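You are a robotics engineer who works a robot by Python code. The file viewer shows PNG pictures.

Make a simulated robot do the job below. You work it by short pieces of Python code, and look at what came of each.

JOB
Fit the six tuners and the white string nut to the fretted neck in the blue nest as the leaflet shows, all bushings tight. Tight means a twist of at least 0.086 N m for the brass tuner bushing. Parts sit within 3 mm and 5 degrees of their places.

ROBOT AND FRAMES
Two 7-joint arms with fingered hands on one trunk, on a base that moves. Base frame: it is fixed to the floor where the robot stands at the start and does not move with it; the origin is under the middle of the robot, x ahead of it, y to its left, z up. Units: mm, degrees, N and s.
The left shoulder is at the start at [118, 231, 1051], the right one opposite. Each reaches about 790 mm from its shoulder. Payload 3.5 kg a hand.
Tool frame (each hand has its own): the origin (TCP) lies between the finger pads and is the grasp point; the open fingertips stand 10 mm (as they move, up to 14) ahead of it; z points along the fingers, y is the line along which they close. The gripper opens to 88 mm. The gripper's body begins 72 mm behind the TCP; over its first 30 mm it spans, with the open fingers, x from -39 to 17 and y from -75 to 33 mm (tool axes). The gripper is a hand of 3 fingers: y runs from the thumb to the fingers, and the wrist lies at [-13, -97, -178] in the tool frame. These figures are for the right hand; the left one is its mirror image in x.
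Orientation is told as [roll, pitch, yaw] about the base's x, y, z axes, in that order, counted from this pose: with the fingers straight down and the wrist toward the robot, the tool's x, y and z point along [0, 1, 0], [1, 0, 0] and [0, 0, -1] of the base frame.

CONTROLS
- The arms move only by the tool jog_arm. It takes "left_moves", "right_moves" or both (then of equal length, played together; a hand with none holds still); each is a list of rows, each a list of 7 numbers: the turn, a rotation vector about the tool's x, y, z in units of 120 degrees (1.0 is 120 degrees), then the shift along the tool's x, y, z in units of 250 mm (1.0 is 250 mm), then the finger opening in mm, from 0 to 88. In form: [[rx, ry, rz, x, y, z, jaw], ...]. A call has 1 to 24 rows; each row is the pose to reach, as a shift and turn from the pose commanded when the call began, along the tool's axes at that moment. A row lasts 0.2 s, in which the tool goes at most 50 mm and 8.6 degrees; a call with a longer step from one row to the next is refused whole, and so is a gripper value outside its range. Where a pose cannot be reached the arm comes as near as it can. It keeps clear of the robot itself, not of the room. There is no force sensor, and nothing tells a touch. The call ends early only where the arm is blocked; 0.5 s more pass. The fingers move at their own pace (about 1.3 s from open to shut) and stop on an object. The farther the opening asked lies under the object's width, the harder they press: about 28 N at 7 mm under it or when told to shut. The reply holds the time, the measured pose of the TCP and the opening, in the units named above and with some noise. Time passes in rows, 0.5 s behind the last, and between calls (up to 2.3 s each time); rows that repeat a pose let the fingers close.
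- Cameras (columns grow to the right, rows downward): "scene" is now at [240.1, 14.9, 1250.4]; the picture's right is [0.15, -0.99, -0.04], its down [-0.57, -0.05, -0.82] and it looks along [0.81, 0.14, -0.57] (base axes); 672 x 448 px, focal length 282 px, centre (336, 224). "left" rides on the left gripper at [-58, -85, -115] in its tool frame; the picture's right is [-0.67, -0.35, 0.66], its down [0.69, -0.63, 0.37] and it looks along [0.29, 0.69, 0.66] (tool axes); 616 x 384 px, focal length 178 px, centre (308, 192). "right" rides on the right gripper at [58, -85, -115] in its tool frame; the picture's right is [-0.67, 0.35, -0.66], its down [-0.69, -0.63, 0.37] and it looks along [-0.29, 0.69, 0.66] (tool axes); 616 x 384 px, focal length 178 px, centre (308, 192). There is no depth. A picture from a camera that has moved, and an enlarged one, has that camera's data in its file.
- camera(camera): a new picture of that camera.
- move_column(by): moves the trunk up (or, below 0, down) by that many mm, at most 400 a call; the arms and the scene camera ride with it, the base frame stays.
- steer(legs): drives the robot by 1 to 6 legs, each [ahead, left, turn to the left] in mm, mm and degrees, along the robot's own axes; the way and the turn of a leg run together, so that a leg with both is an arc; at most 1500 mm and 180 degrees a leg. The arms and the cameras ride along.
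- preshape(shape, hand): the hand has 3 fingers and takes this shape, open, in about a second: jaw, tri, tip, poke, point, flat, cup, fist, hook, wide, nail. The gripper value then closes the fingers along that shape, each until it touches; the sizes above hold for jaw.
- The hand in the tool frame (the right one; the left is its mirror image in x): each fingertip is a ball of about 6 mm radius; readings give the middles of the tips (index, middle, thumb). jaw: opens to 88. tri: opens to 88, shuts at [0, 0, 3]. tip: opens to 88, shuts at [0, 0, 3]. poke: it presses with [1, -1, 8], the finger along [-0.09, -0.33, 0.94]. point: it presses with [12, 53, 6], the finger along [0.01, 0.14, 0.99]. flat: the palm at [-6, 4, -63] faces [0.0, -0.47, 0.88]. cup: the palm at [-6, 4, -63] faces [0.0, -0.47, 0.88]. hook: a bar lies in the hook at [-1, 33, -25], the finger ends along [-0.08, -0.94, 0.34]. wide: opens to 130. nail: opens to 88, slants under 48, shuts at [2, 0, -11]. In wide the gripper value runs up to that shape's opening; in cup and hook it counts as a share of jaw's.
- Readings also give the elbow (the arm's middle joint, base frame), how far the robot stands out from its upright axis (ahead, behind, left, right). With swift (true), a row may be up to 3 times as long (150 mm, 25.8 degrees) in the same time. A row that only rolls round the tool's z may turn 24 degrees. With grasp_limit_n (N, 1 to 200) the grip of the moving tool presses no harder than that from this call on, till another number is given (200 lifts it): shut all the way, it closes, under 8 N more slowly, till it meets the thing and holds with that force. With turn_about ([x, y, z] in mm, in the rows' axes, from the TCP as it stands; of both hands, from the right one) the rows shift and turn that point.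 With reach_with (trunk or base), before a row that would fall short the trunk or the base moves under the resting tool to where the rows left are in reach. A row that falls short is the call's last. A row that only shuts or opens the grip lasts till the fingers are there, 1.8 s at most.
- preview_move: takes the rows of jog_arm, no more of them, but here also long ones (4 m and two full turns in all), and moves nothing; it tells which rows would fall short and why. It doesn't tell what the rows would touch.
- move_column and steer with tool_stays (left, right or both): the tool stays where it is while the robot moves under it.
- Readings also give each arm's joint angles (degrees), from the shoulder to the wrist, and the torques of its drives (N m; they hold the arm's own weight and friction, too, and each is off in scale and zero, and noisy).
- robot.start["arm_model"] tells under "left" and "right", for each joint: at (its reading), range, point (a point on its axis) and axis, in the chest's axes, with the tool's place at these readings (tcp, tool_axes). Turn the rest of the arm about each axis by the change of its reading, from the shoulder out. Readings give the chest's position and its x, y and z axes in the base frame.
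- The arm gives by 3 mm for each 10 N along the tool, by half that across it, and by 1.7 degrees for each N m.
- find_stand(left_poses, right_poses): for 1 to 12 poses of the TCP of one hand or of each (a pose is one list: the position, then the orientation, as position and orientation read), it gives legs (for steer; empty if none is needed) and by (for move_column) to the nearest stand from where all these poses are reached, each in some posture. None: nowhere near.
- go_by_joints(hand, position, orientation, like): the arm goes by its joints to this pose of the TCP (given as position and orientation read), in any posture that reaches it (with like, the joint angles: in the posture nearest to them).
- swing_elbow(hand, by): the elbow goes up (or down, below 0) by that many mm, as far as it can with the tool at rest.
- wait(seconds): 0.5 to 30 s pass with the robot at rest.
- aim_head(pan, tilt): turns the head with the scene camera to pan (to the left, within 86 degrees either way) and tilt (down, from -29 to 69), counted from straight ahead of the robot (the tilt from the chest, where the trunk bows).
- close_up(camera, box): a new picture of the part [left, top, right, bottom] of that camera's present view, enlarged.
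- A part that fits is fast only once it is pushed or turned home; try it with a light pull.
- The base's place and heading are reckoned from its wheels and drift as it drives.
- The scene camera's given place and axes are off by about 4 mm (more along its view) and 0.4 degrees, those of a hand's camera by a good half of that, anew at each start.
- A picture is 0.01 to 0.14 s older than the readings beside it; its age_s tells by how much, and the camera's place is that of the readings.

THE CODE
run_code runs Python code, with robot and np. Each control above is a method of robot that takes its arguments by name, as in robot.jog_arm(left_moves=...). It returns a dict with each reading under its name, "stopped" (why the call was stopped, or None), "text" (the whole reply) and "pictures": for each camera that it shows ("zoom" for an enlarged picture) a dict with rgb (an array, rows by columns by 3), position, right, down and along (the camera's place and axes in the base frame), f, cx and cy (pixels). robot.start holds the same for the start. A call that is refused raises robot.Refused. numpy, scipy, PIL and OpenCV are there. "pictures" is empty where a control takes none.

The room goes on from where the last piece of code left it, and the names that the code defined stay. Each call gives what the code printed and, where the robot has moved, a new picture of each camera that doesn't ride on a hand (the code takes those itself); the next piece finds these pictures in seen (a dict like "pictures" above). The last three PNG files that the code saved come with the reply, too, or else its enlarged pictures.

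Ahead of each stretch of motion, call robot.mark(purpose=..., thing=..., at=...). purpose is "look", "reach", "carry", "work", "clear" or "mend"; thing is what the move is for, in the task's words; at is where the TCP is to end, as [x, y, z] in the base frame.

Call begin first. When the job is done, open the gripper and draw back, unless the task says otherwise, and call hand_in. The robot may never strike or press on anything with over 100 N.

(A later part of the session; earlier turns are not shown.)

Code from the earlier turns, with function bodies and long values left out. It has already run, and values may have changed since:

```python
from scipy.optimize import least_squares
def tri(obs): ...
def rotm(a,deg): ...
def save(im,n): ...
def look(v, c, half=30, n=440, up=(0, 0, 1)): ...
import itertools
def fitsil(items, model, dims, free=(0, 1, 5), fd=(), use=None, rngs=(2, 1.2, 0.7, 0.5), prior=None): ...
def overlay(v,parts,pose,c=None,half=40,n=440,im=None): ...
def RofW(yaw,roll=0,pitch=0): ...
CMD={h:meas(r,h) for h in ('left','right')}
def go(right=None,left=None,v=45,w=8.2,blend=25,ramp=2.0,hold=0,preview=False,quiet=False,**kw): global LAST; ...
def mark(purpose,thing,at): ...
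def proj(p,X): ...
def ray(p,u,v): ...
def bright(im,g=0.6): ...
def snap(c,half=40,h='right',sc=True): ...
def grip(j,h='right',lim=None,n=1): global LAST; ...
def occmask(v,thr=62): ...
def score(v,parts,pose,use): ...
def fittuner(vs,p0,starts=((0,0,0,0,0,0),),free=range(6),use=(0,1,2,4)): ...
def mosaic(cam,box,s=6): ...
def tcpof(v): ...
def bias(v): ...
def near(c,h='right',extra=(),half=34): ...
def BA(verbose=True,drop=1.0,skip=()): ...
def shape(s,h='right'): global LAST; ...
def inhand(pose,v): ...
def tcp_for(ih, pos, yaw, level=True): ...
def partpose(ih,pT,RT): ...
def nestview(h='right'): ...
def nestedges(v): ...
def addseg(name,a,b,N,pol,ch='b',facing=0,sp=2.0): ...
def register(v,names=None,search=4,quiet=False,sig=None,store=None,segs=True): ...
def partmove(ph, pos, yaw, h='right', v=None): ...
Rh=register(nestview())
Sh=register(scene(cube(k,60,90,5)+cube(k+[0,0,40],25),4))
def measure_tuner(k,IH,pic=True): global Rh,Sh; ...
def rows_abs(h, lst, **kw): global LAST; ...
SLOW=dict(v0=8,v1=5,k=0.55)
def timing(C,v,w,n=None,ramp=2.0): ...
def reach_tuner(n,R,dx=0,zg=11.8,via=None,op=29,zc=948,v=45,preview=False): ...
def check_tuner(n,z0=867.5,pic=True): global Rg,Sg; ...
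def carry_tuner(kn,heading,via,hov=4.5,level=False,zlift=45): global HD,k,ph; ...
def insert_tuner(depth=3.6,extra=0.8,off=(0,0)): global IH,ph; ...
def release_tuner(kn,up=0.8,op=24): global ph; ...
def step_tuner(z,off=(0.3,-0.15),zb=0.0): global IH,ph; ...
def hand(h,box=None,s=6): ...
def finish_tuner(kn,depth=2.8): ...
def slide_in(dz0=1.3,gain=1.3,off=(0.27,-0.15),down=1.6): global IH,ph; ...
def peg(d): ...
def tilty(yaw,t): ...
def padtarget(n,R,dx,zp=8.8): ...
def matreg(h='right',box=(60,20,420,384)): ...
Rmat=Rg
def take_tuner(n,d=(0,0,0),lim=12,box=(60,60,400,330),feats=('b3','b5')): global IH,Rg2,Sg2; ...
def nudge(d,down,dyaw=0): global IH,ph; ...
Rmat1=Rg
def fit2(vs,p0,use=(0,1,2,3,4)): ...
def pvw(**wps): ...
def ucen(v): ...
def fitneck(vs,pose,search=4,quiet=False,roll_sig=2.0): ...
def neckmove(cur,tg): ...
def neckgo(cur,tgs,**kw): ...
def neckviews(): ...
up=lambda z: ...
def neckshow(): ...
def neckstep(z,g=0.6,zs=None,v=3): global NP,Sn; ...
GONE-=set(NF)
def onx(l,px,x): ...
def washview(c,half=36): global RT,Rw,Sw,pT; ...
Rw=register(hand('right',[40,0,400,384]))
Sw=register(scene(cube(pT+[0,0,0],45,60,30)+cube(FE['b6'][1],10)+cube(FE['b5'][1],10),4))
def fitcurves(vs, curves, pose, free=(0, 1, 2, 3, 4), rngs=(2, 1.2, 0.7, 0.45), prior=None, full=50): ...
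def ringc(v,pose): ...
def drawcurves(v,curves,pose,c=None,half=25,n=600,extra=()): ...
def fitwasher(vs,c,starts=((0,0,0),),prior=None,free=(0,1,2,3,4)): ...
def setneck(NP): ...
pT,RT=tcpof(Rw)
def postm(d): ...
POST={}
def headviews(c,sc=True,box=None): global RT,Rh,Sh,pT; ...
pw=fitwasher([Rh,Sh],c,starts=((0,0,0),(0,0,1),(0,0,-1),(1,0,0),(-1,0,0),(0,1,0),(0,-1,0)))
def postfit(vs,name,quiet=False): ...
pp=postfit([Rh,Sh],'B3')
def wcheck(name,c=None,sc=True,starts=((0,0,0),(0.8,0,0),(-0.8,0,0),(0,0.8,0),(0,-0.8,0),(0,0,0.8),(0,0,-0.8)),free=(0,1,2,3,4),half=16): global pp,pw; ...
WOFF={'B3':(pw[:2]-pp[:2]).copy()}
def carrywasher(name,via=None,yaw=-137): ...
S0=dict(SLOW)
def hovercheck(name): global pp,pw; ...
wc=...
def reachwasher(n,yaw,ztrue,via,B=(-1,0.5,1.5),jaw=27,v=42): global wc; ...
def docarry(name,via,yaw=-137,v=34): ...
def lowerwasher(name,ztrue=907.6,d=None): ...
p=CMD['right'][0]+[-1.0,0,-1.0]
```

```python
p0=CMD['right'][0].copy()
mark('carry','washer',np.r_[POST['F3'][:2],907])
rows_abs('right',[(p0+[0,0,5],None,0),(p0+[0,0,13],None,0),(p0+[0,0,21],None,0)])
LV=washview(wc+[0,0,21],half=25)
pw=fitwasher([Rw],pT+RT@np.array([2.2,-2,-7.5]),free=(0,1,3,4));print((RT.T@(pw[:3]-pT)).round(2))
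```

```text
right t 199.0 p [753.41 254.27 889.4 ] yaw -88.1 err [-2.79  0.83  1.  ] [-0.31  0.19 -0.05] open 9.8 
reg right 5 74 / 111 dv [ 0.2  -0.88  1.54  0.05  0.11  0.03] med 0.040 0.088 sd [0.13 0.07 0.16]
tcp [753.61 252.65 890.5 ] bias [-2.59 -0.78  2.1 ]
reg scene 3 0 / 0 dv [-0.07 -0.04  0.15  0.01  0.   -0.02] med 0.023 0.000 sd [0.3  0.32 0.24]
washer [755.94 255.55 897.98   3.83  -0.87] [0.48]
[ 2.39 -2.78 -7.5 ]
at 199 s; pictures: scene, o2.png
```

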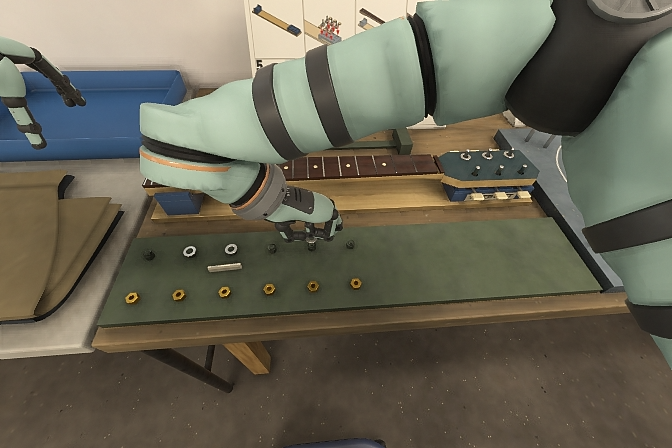

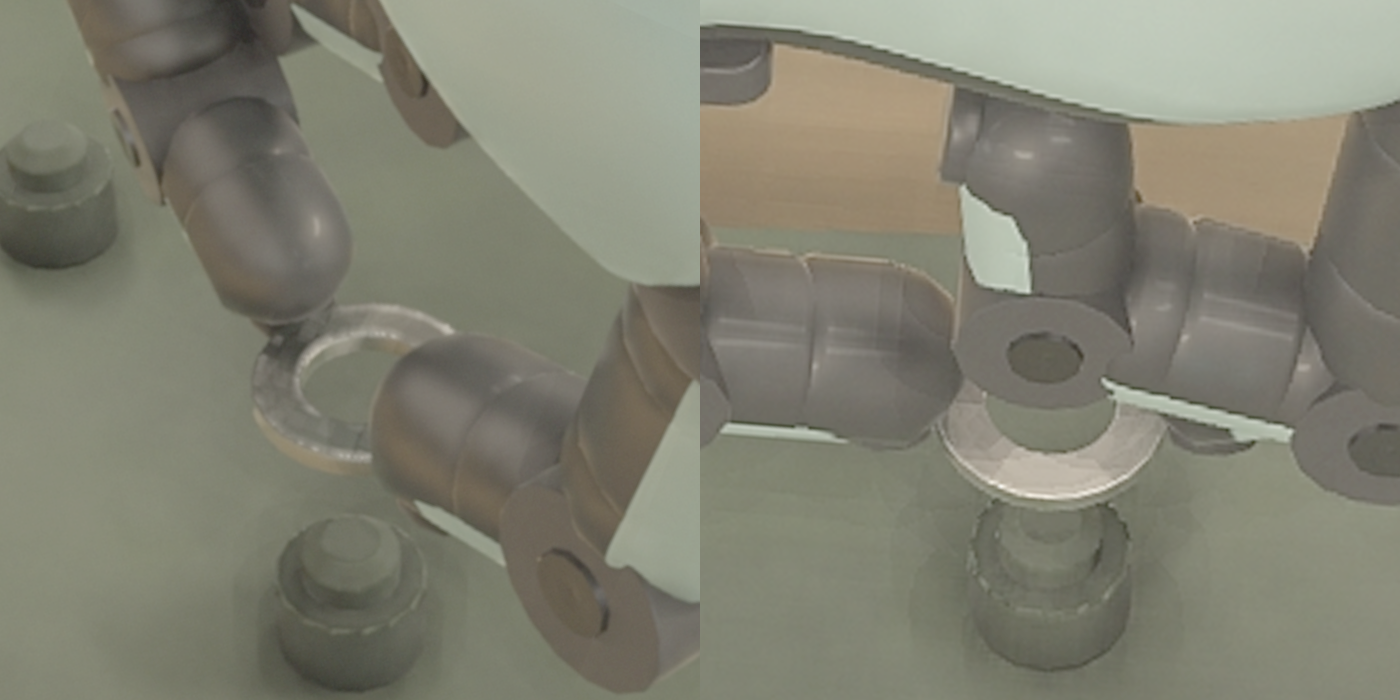

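```python
BH=np.array([-1.8,0.4,1.4]);INH=np.array([2.4,-2.8,-7.7])
def docarry(name,via,yaw=-137,v=34,lift=45):
    p0=CMD['right'][0].copy();Rg=RofW(yaw)
    tc=np.r_[POST[name][:2]+[0.3,0.1],933.5]-Rg@INH-BH
    mark('carry','washer',tc-[0,0,18])
    wps=([(p0+[0,0,lift],None,0)] if lift else [])+[(np.array(a,float),b,0) for a,b in via]+[(tc+[0,0,17],yaw,0),(tc,yaw,0)]
    SLOW['v0']=5 if lift else 8
    try: go(right=wps,v=v,blend=20,ramp=0.5)
    finally: SLOW.update(S0)
    hovercheck(name)
docarry('F3',[((775,190,925),-96),((815,20,945),-122)],lift=0,v=38)
```

```text
right t 202.6 p [852.91 -99.12 925.8 ] yaw -137.0 err [-1.29 -0.88  1.4 ] [-0.07 -0.07  0.05] open 9.2 
reg right 1 85 / 122 dv [-2.04  1.44 -0.17 -0.02 -0.03 -0.08] med 0.018 0.042 sd [0.13 0.2  0.2 ]
bias [[-2.33, 0.14, 1.37], [-0.09, -0.1, -0.03]]
reg scene 4 94 / 130 dv [ 0.43  0.    0.54 -0.01  0.08  0.01] med 0.032 0.067 sd [0.22 0.19 0.27]
post F3 [855.85 -97.18 927.11] 0.066
washer [856.65 -97.9  933.19  -4.08  -0.03] [0.36, 0.81]
offset [ 0.8  -0.72] tcp [851.87 -98.1  925.77] inhand [ 3.12 -3.64 -7.41]
at 203 s; pictures: scene, o.png
```

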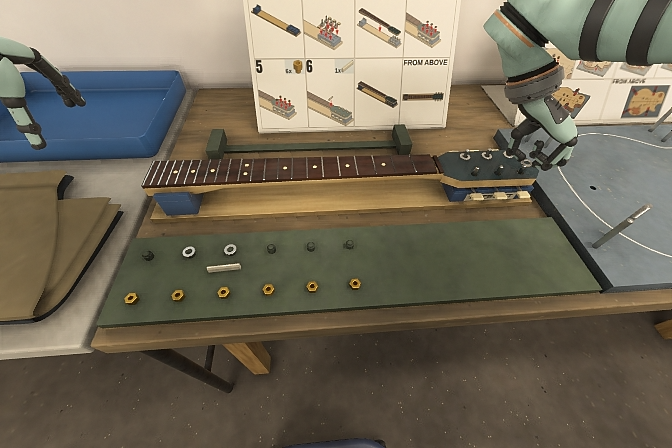

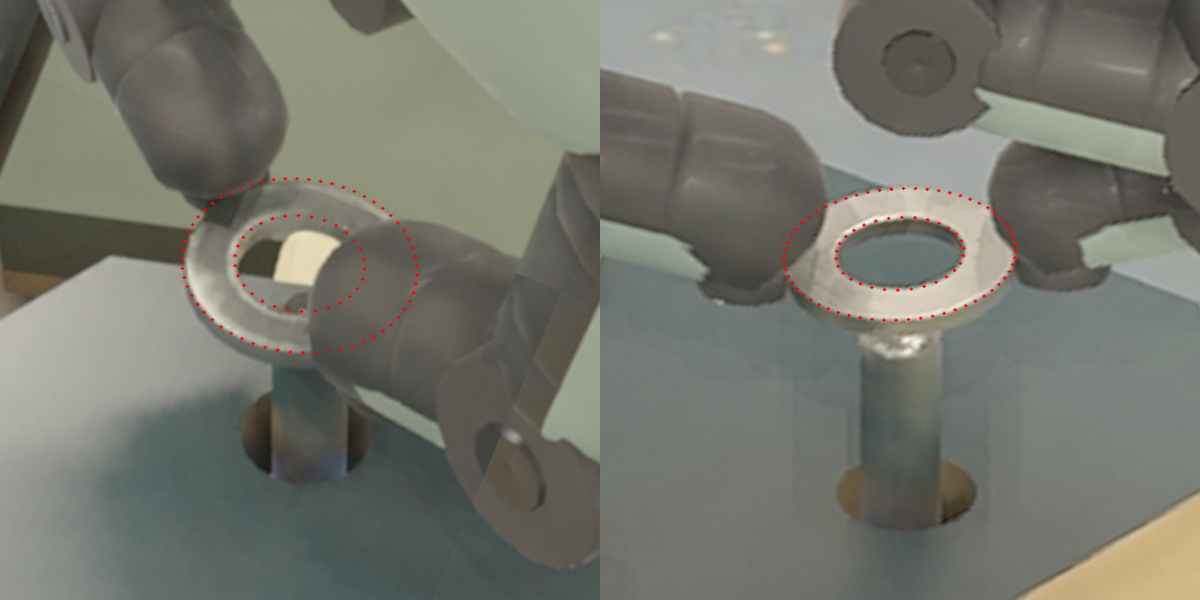

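```python
lowerwasher('F3',d=[-0.35,0.55],ztrue=907.8)
```

```text
right t 203.9 p [852.39 -97.49 907.4 ] yaw -137.0 err [-1.46  0.21  0.97] [-0.07 -0.07  0.05] open 9.2 
reg right 0 93 / 102 dv [-1.59 -0.19  0.04 -0.03  0.02 -0.03] med 0.000 0.016 sd [0.11 0.23 0.24]
bias [[-2.93, -0.1, 1.55], [-0.11, -0.05, 0.02]]
reg scene 4 87 / 128 dv [ 0.47 -0.06  0.52 -0.    0.07  0.01] med 0.038 0.073 sd [0.21 0.19 0.27]
post F3 [856.11 -97.46 927.58] 0.048
washer [855.81 -97.46 915.34  -4.29  -0.39] [0.54, 0.69]
offset [-0.31  0.  ] tcp [850.92 -97.8  907.98] inhand [ 3.11 -3.8  -7.36]
at 204 s; pictures: scene, o.png
```

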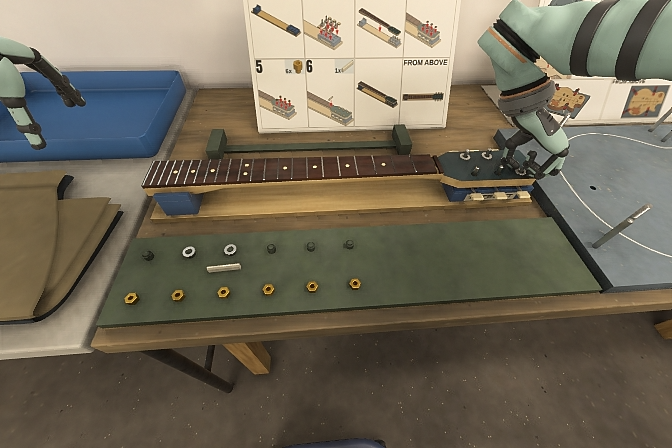

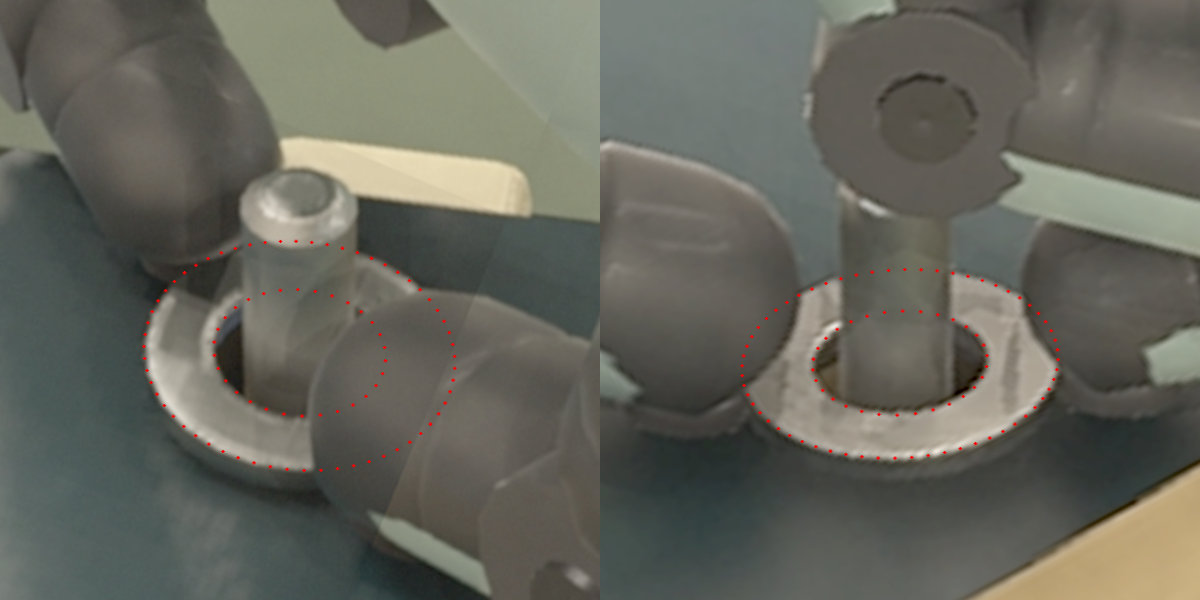

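```python
def releasewasher(name):
    mark('clear','washer',CMD['right'][0]+[0,0,35])
    grip(24)
    wcheck(name,np.r_[pw[:2],914.3],free=(0,1,2))
    GONE.add('h'+name);WOFF[name]=(pw[:2]-pp[:2]).copy()
    return np.linalg.norm(WOFF[name])<0.65 and abs(pw[2]-914.3)<0.6
ok=releasewasher('F3');print(ok)
```

```text
right t 205.0 p [852.74 -97.22 906.9 ] yaw -137.0 err [-1.1   0.48  0.47] [-0.07 -0.07  0.05] open 23.5 
[[2.1, 18.0, -10.1], [-6.9, -3.5, -39.9], [1.2, -19.0, -10.9]]
reg right 0 98 / 105 dv [-1.48 -0.15 -0.05 -0.04  0.01 -0.04] med 0.000 0.018 sd [0.11 0.22 0.24]
bias [[-2.47, 0.26, 1.01], [-0.11, -0.05, 0.01]]
reg scene 3 73 / 125 dv [ 0.28  0.2   0.65 -0.02  0.07 -0.  ] med 0.030 0.063 sd [0.2  0.22 0.29]
post F3 [855.96 -97.48 927.43] 0.059
washer [856.15 -97.25 914.35   0.     0.  ] [0.47, 0.86]
offset [0.2  0.23] tcp [851.37 -97.43 907.44] inhand [ 3.14 -3.62 -6.9 ]
True
at 205 s; pictures: scene, o.png
```

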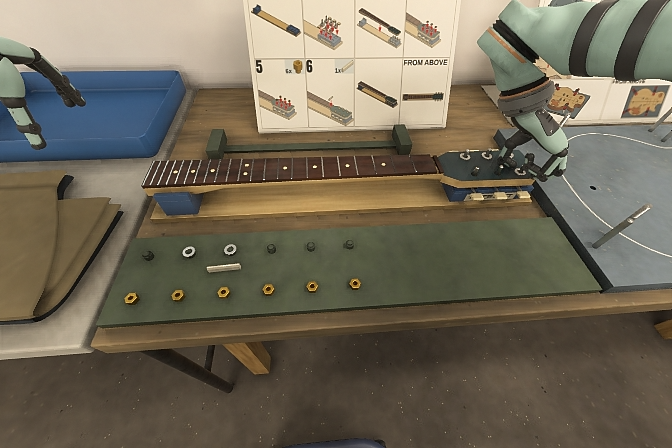

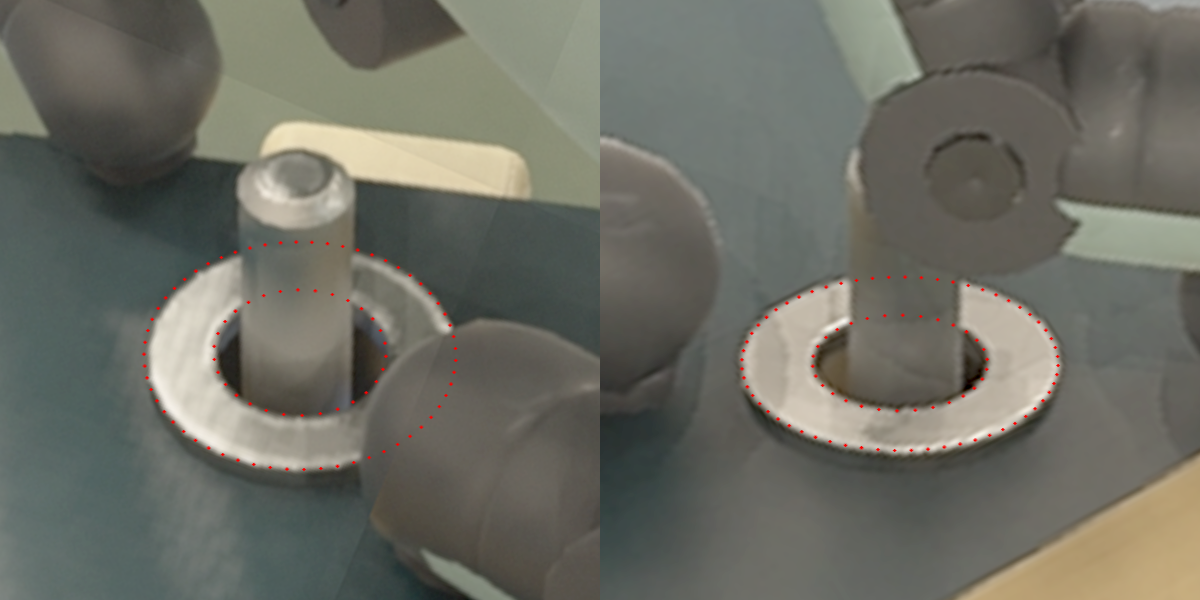

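```python
reachwasher('w3',-38,872.5,[((805,110,946),-92)],B=(-1.5,0,1.8),v=46)
```

```text
right t 209.9 p [757.92 369.37 871.4 ] yaw -38.1 err [-0.7  0.5  0.7] [-0.04 -0.22 -0.15] open 26.3 
reg right 11 0 / 0 dv [-0.27 -0.62  0.53 -0.   -0.06  0.03] med 0.025 0.000 sd [0.07 0.05 0.06]
tcp [758.19 368.96 871.71] bias [-0.42  0.09  1.01]
reg scene 5 0 / 0 dv [-0.04 -0.03  0.13  0.01 -0.   -0.01] med 0.004 0.000 sd [0.26 0.28 0.19]
washer in tool [ 0.68 -2.27 -5.37]
at 210 s; pictures: scene, o2.png
```

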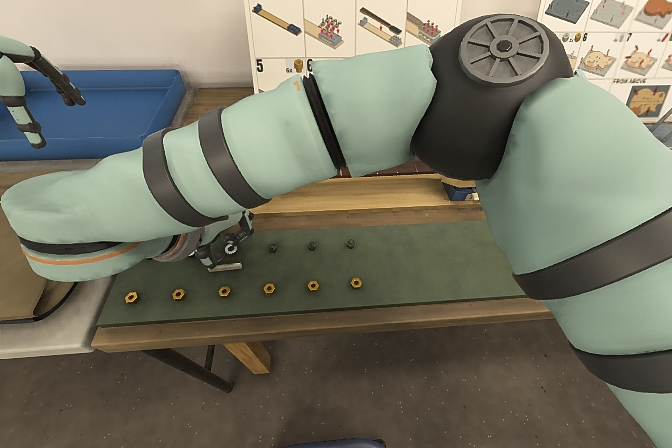

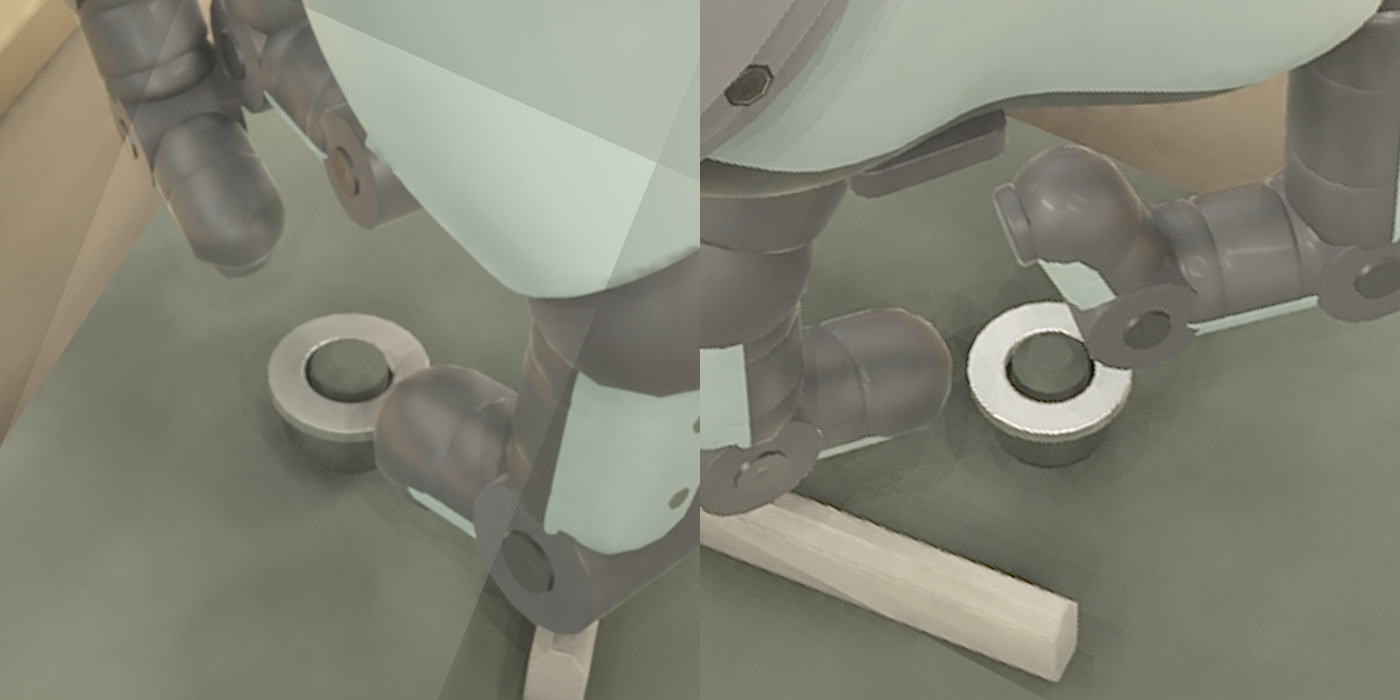

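```python
Rnut,Snut=Rw,Sw
LV=[look(v,wc+[0,0,3],36,700) for v in (Rw,Sw)]
cN=np.array([729,373,872.])
L2=[look(v,cN+[0,8,3],32,700) for v in (Rw,Sw,Rmat,Rmat1)]
save(np.vstack([np.hstack([bright(l['rgb'],0.7) for l in L2[:2]]),np.hstack([bright(l['rgb'],0.7) for l in L2[2:]])]),'o.png')
print([v['position'].round(0) for v in (Rw,Sw,Rmat,Rmat1)])
```

```text
[array([723., 471., 988.]), array([ 526.,  247., 1225.]), array([ 659.,  264., 1054.]), array([ 643.,  516., 1029.])]
at 210 s; pictures: o.png
```

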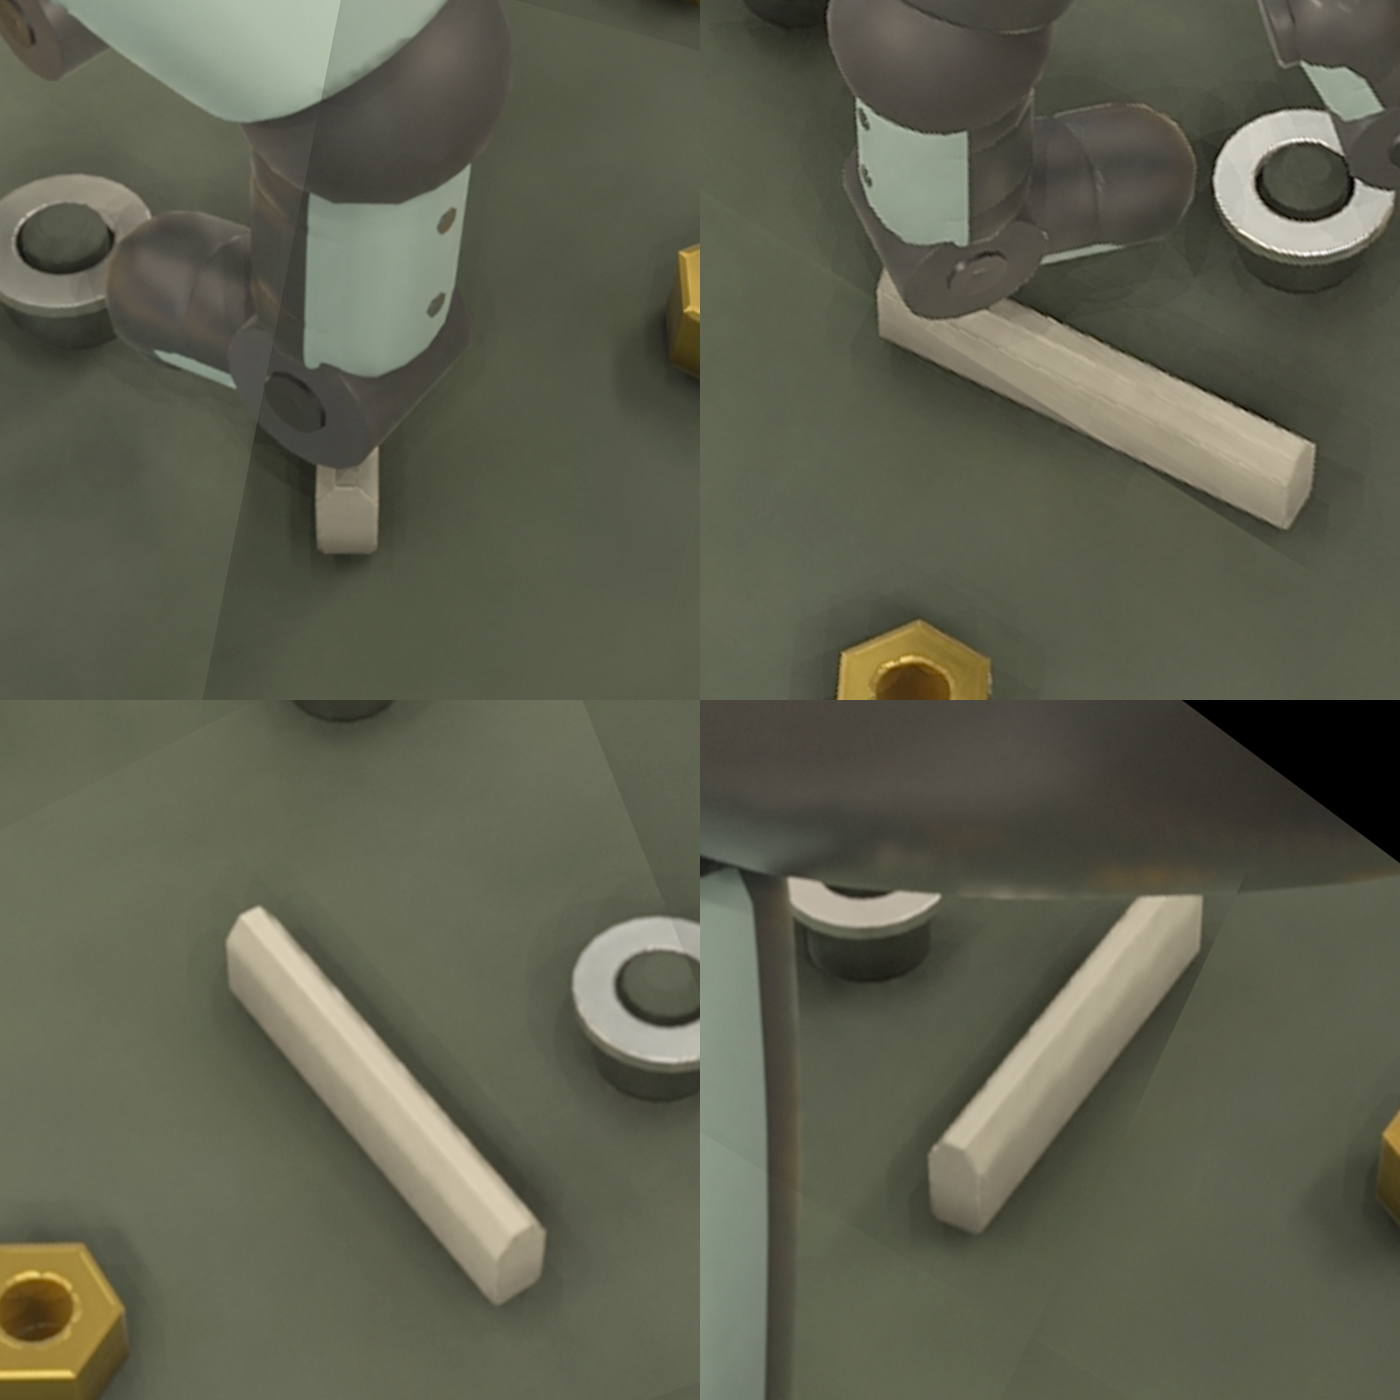

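```python
def nutm(d):
    W,H,L,c,cz=d['W']/2,d['H'],d['L']/2,d['c'],d['cz']
    pr=[(W-0.4,0),(W,0.5),(W,H-cz),(W-c,H)]
    return [np.array([(s*x,t*L,z) for x,z in pr for s in (1,-1) for t in (1,-1)])]
DN=dict(W=5.5,H=9,L=43,c=1.6,cz=1.6)
p0=np.array([729,373,867.5,0,0,3.])
best=None
for y0 in (3,-3,0):
  for du in (-1.5,0,1.5):
    ps,d,e=fitsil([(p0+[du,0,0,0,0,y0-3],[Rmat,Rmat1,Snut,Rnut])],nutm,DN,free=(0,1,5),rngs=(3,2,1.2))
    ps,d,e=fitsil([(ps[0],[Rmat,Rmat1,Snut,Rnut])],nutm,DN,free=(0,1,5),fd=('W','H','L','c','cz'),rngs=(1.2,0.7,0.5,0.4))
    print(ps[0].round(2),{k:round(v,2) for k,v in d.items()},e)
    if best is None or e<best[2]: best=(ps[0],d,e)
NUT,DN=best[:2]
save(np.hstack([overlay(v,nutm(DN),NUT,c=NUT[:3]+[0,0,4],half=28,n=450) for v in (Rnut,Snut,Rmat,Rmat1)]),'o.png')
def rj(x):
    a=pT+RT@np.array([1.8+x[2],x[0],x[1]]);b=pT+RT@np.array([1.8-x[2],x[0],x[1]])
    return np.r_[proj(L2[0],a)-[295,405],proj(L2[1],b)-[275,268]]
s=least_squares(rj,[-38,-16,7]);print(s.x,s.fun,pT+RT@np.array([1.8,s.x[0],s.x[1]]))
```

```text
[729.42 376.52 867.5    0.     0.     3.45] {'W': 5.15, 'H': 10.52, 'L': 43.02, 'c': 1.56, 'cz': 2.57} 0.054
[729.42 376.52 867.5    0.     0.     3.44] {'W': 5.15, 'H': 10.52, 'L': 43.02, 'c': 1.57, 'cz': 2.57} 0.054
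[729.42 376.52 867.5    0.     0.     3.44] {'W': 5.15, 'H': 10.52, 'L': 43.02, 'c': 1.56, 'cz': 2.57} 0.054
[729.42 376.52 867.5    0.     0.     3.44] {'W': 5.15, 'H': 10.52, 'L': 43.02, 'c': 1.56, 'cz': 2.57} 0.054
[729.42 376.52 867.5    0.     0.     3.44] {'W': 5.15, 'H': 10.52, 'L': 43.02, 'c': 1.57, 'cz': 2.57} 0.054
[729.42 376.52 867.5    0.     0.     3.44] {'W': 5.15, 'H': 10.49, 'L': 43.02, 'c': 1.55, 'cz': 2.53} 0.054
[729.42 376.52 867.5    0.     0.     3.44] {'W': 5.15, 'H': 10.49, 'L': 43.02, 'c': 1.54, 'cz': 2.53} 0.054
[729.42 376.52 867.5    0.     0.     3.44] {'W': 5.15, 'H': 10.52, 'L': 43.02, 'c': 1.56, 'cz': 2.57} 0.054
[729.42 376.52 867.5    0.     0.     3.44] {'W': 5.15, 'H': 10.52, 'L': 43.02, 'c': 1.57, 'cz': 2.56} 0.054
[-34.37262228  -8.41267689   1.33423467] [ -2.3872148   13.1296629    2.28319374 -14.27814903] [732.22088979 391.59970958 879.98015182]
at 210 s; pictures: o.png
```

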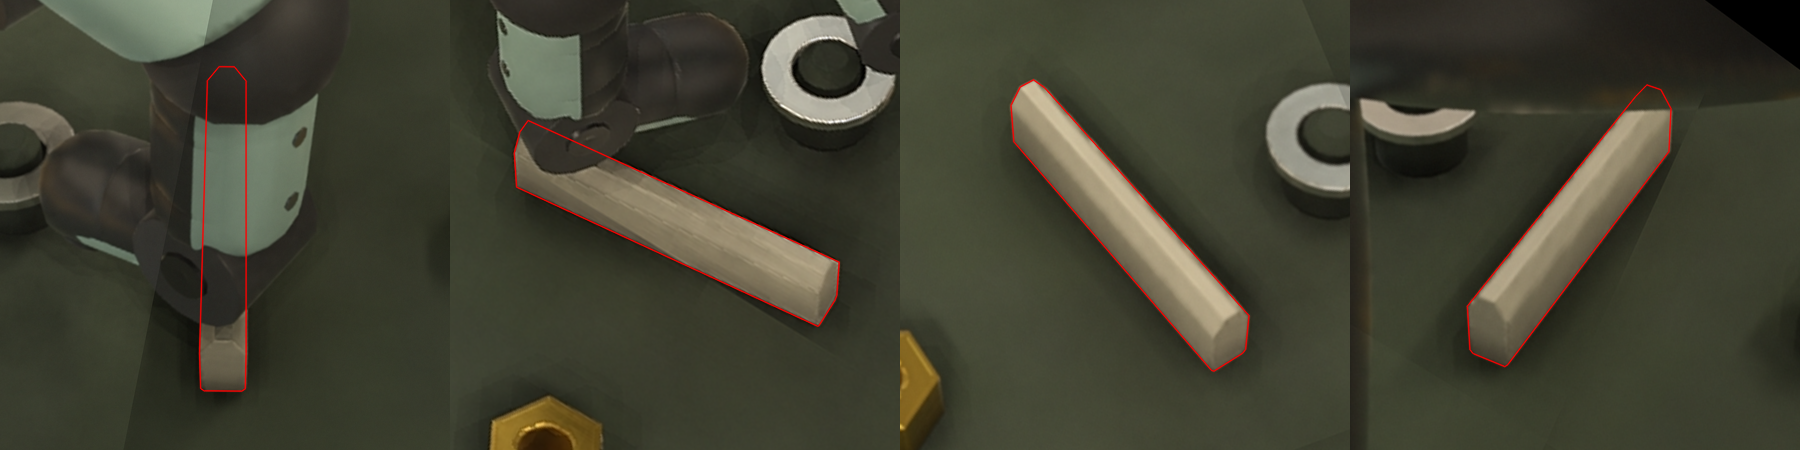

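```python
for a,b in (((395,285),(275,268)),((295,405),(213,143))):
    X,e=tri([(L2[0],*a),(L2[1],*b)]);print(X.round(1),e,(RT.T@(X-pT)).round(1))
# fit the near disc as a circle in each view
def disc(v,pts,x0):
    def res(x):
        n=rotm([0,0,1],x[3])@RT[:,0];out=[]
        for q in pts:
            o,d=ray(v,*q);X=o+d*((x[:3]-o)@n)/(d@n);out.append(np.linalg.norm(X-x[:3])-x[4])
        return np.array(out)
    return res
save(np.hstack([bright(look(v,np.array([731,393,887.]),16,700)['rgb'],0.6) for v in (Rw,Sw)]),'o.png')
```

```text
[724.7 385.8 889.6] [0.36, 0.36] [ -7.4 -36.7 -18. ]
[732.3 398.3 889.8] [0.3, 0.3] [  7.1 -38.4 -18.2]
at 210 s; pictures: o.png
```

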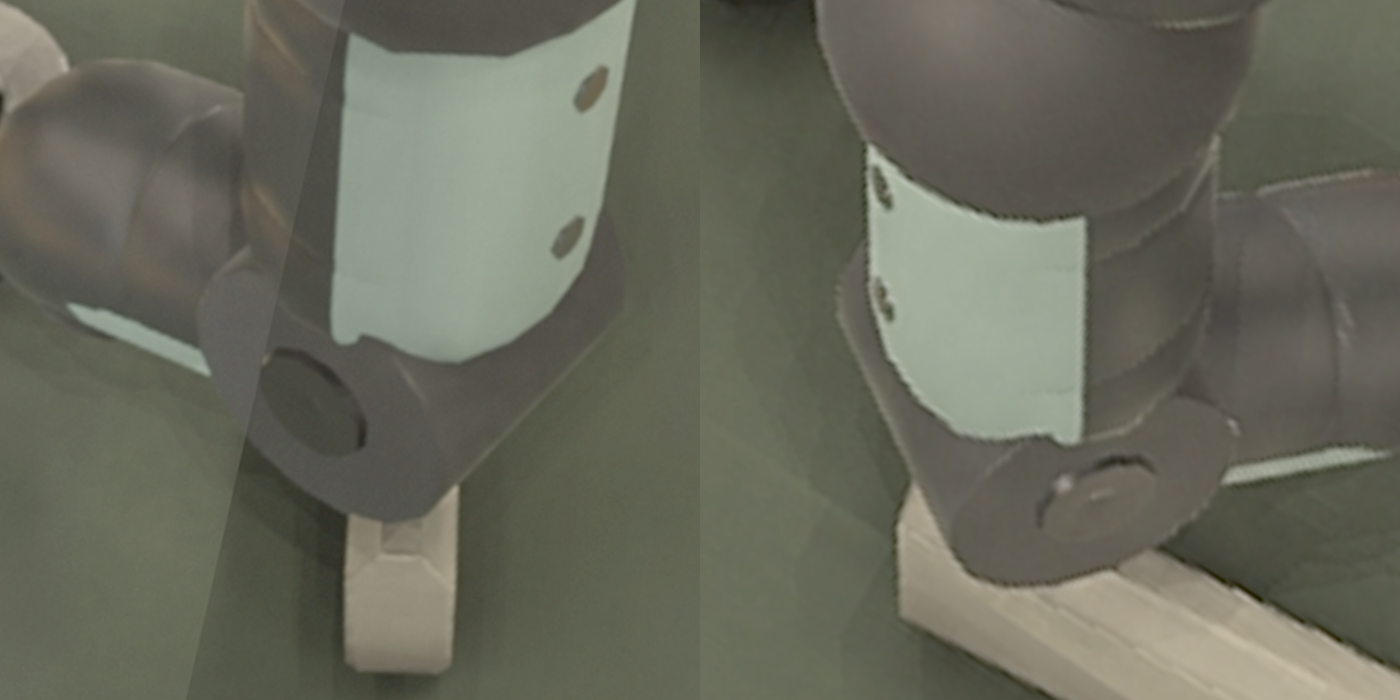

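```python
p=CMD['right'][0]+[-0.55,-0.7,-1.7]
mark('reach','washer',p)
rows_abs('right',[(p,None,24)])
grip(0,lim=5)
GONE.add('w3')
LV=washview(wc,half=25);print('washer in tool',(RT.T@(wc-pT)).round(2))
```

```text
right t 210.5 p [757.44 368.67 869.7 ] yaw -38.1 err [-0.62  0.5   0.7 ] [-0.12 -0.16 -0.15] open 24.5 
right t 212.0 p [757.33 368.75 869.7 ] yaw -38.1 err [-0.74  0.58  0.7 ] [-0.12 -0.16 -0.15] open 10.2 
[[2.8, 10.0, -9.6], [-6.9, -3.3, -45.1], [3.4, -13.8, -11.8]]
reg right 9 0 / 0 dv [-0.15 -0.49  0.03  0.05 -0.11  0.05] med 0.013 0.000 sd [0.08 0.05 0.06]
tcp [758.01 367.99 870.15] bias [-0.05 -0.19  1.15]
reg scene 4 0 / 0 dv [-0.05 -0.02  0.13  0.01 -0.   -0.01] med 0.006 0.000 sd [0.29 0.31 0.19]
washer in tool [ 1.56 -2.72 -6.93]
at 212 s; pictures: scene, o2.png
```

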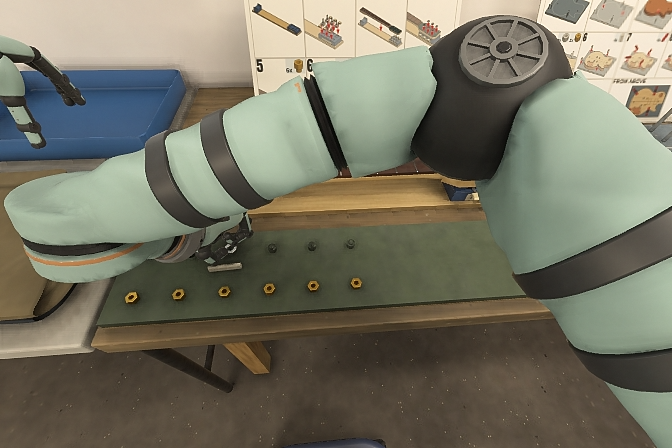

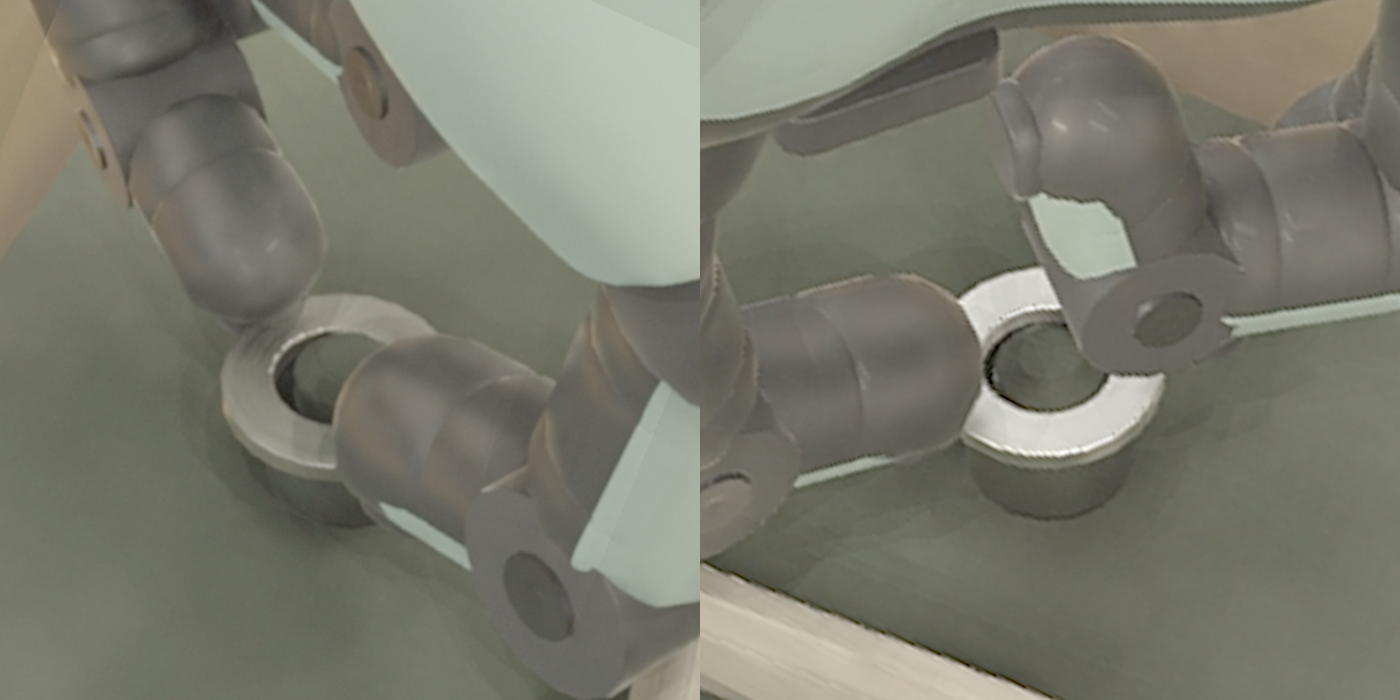

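```python
BH=np.array([-2.2,0.2,1.4]);INH=np.array([2.6,-3.3,-7.6])
docarry('F2',[((780,250,935),-62),((815,60,946),-115)],lift=35,v=40)
```

```text
right t 216.4 p [853.58 -59.08 926.2 ] yaw -137.1 err [-0.41 -0.78  1.7 ] [-0.07 -0.07 -0.05] open 10.0 
reg right 0 106 / 126 dv [-1.95  0.4  -0.38 -0.01 -0.    0.  ] med 0.000 0.023 sd [0.13 0.26 0.24]
bias [[-1.88, -0.27, 1.72], [-0.09, -0.07, -0.05]]
reg scene 3 76 / 116 dv [ 0.41  0.21 -0.07 -0.03  0.1  -0.  ] med 0.028 0.047 sd [0.2  0.22 0.3 ]
post F2 [855.62 -57.61 928.26] 0.06
washer [856.66 -58.77 934.44   3.5    5.58] [0.28, 0.81]
offset [ 1.04 -1.16] tcp [852.11 -58.57 926.22] inhand [ 3.27 -3.19 -8.21]
at 216 s; pictures: scene, o.png
```

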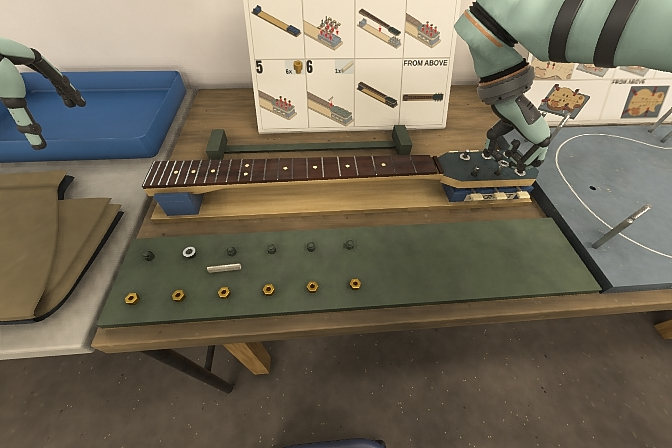

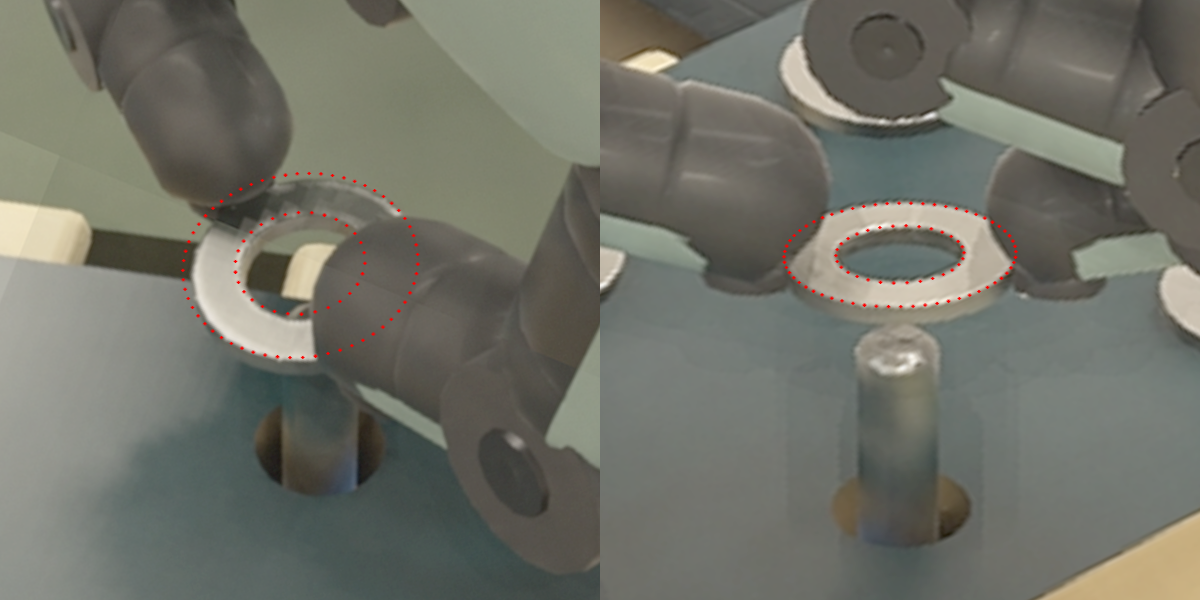

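```python
lowerwasher('F2',d=[-0.1,0.7],ztrue=907.7)
```

```text
right t 217.5 p [854.48 -57.38 908.2 ] yaw -137.1 err [0.59 0.22 2.22] [-0.07 -0.07 -0.05] open 10.0 
reg right 0 98 / 120 dv [-2.27  1.29 -0.51  0.02 -0.01  0.03] med 0.000 0.027 sd [0.1  0.26 0.24]
bias [[-1.68, 0.53, 1.43], [-0.05, -0.08, -0.02]]
reg scene 4 81 / 121 dv [ 0.37 -0.04  0.41 -0.01  0.06  0.01] med 0.038 0.075 sd [0.21 0.19 0.27]
post F2 [855.57 -57.48 927.27] 0.059
washer [856.6  -57.   915.35   3.51   5.04] [0.34, 0.66]
offset [1.03 0.47] tcp [852.21 -57.07 907.41] inhand [ 2.96 -3.26 -7.93]
at 218 s; pictures: scene, o.png
```

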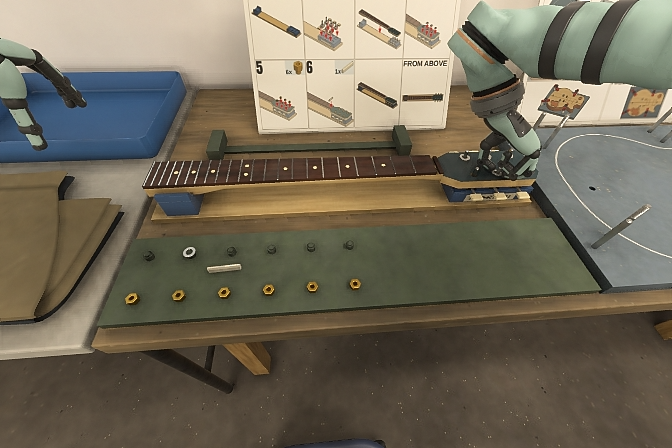

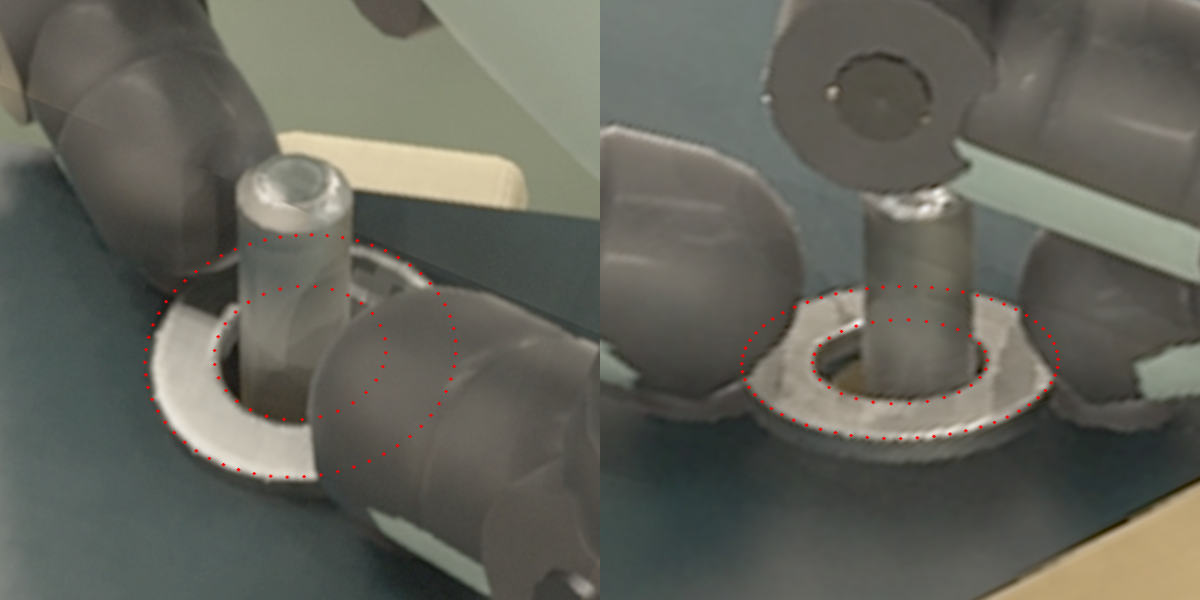

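```python
p=CMD['right'][0]+[-0.55,-0.4,0.0]
rows_abs('right',[(p,None,0)])
wcheck('F2',np.r_[855.9,-57.4,915.2])
```

```text
right t 218.6 p [851.95 -57.46 906.9 ] yaw -137.1 err [-1.39  0.54  0.92] [-0.07 -0.07 -0.05] open 9.4 
reg right 0 95 / 116 dv [-0.98  1.14 -0.13  0.01 -0.01  0.03] med 0.000 0.027 sd [0.11 0.26 0.24]
bias [[-2.43, 1.26, 0.72], [-0.06, -0.08, -0.02]]
reg scene 3 70 / 117 dv [ 0.25  0.15  0.57 -0.03  0.06 -0.01] med 0.028 0.064 sd [0.2  0.22 0.29]
post F2 [855.4  -57.46 927.02] 0.061
washer [855.34 -56.88 914.86   1.05   2.4 ] [0.3, 0.67]
offset [-0.06  0.58] tcp [850.91 -56.74 906.7 ] inhand [ 3.15 -3.15 -8.16]
at 219 s; pictures: scene, o.png
```

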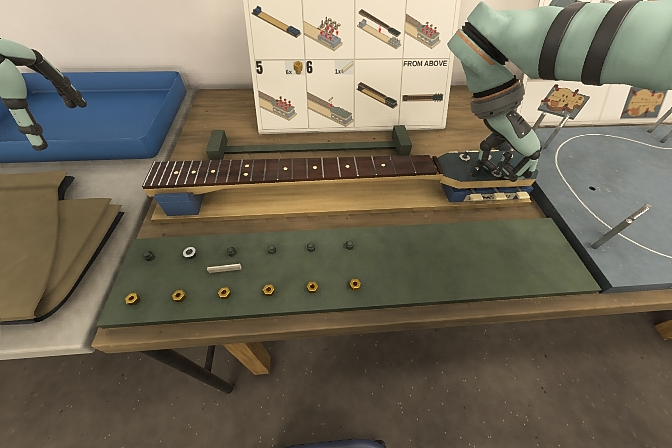

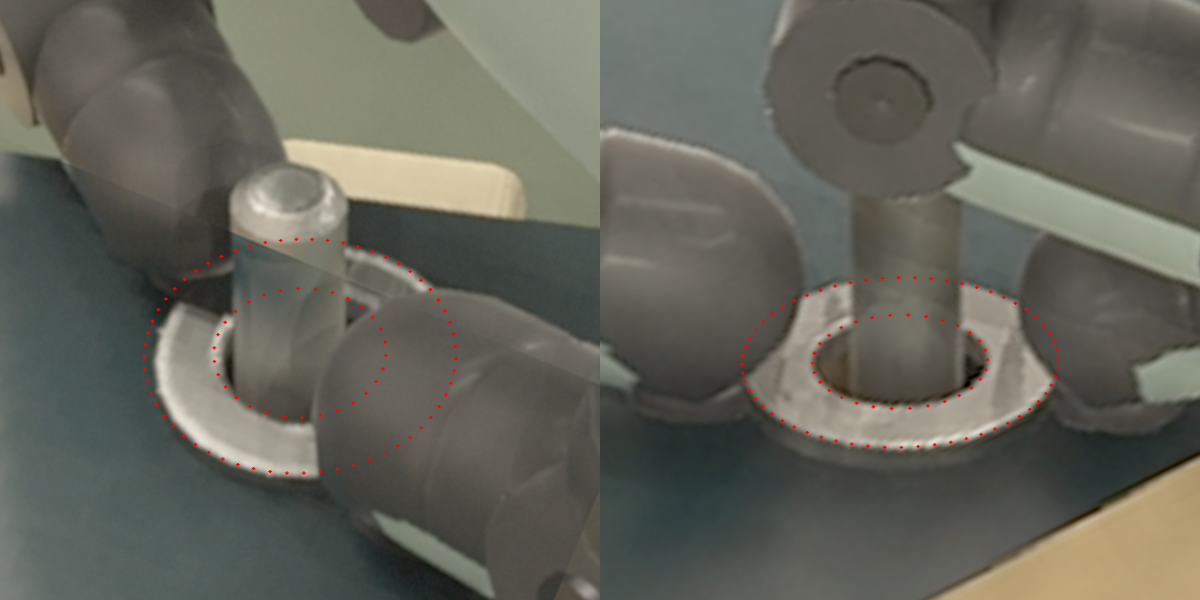

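```python
res_=[]
for du,dv,dz in itertools.product((-1,-0.3,0.4),(0,0.5,1.0),(-0.4,0.3)):
    p=pw.copy();p[:3]+=[du,dv,dz]
    p,sc=fitcurves([Rh,Sh],ringc,p,free=(0,1,2,3,4),rngs=(0.7,0.5,0.4));res_.append((min(sc)+np.mean(sc),p,sc))
res_.sort(key=lambda x:-x[0])
for r in res_[:6]: print(r[1].round(2),r[2])
pw=res_[0][1];print('offset',pw[:2]-pp[:2])
save(np.hstack([drawcurves(v,ringc,pw,c=pw[:3]+[0,0,4],half=16,n=600) for v in (Rh,Sh)]),'o.png')
```

```text
[855.35 -56.92 914.84   1.02   2.43   0.  ] [0.34, 0.67]
[855.36 -56.92 914.84   1.04   2.38   0.  ] [0.34, 0.67]
[855.36 -56.92 914.84   1.04   2.43   0.  ] [0.32, 0.67]
[855.35 -56.9  914.85   1.04   2.42   0.  ] [0.32, 0.67]
[855.35 -56.91 914.85   1.02   2.42   0.  ] [0.32, 0.67]
[855.35 -56.91 914.85   1.02   2.41   0.  ] [0.32, 0.67]
offset [-0.04956147  0.54126794]
at 219 s; pictures: o.png
```

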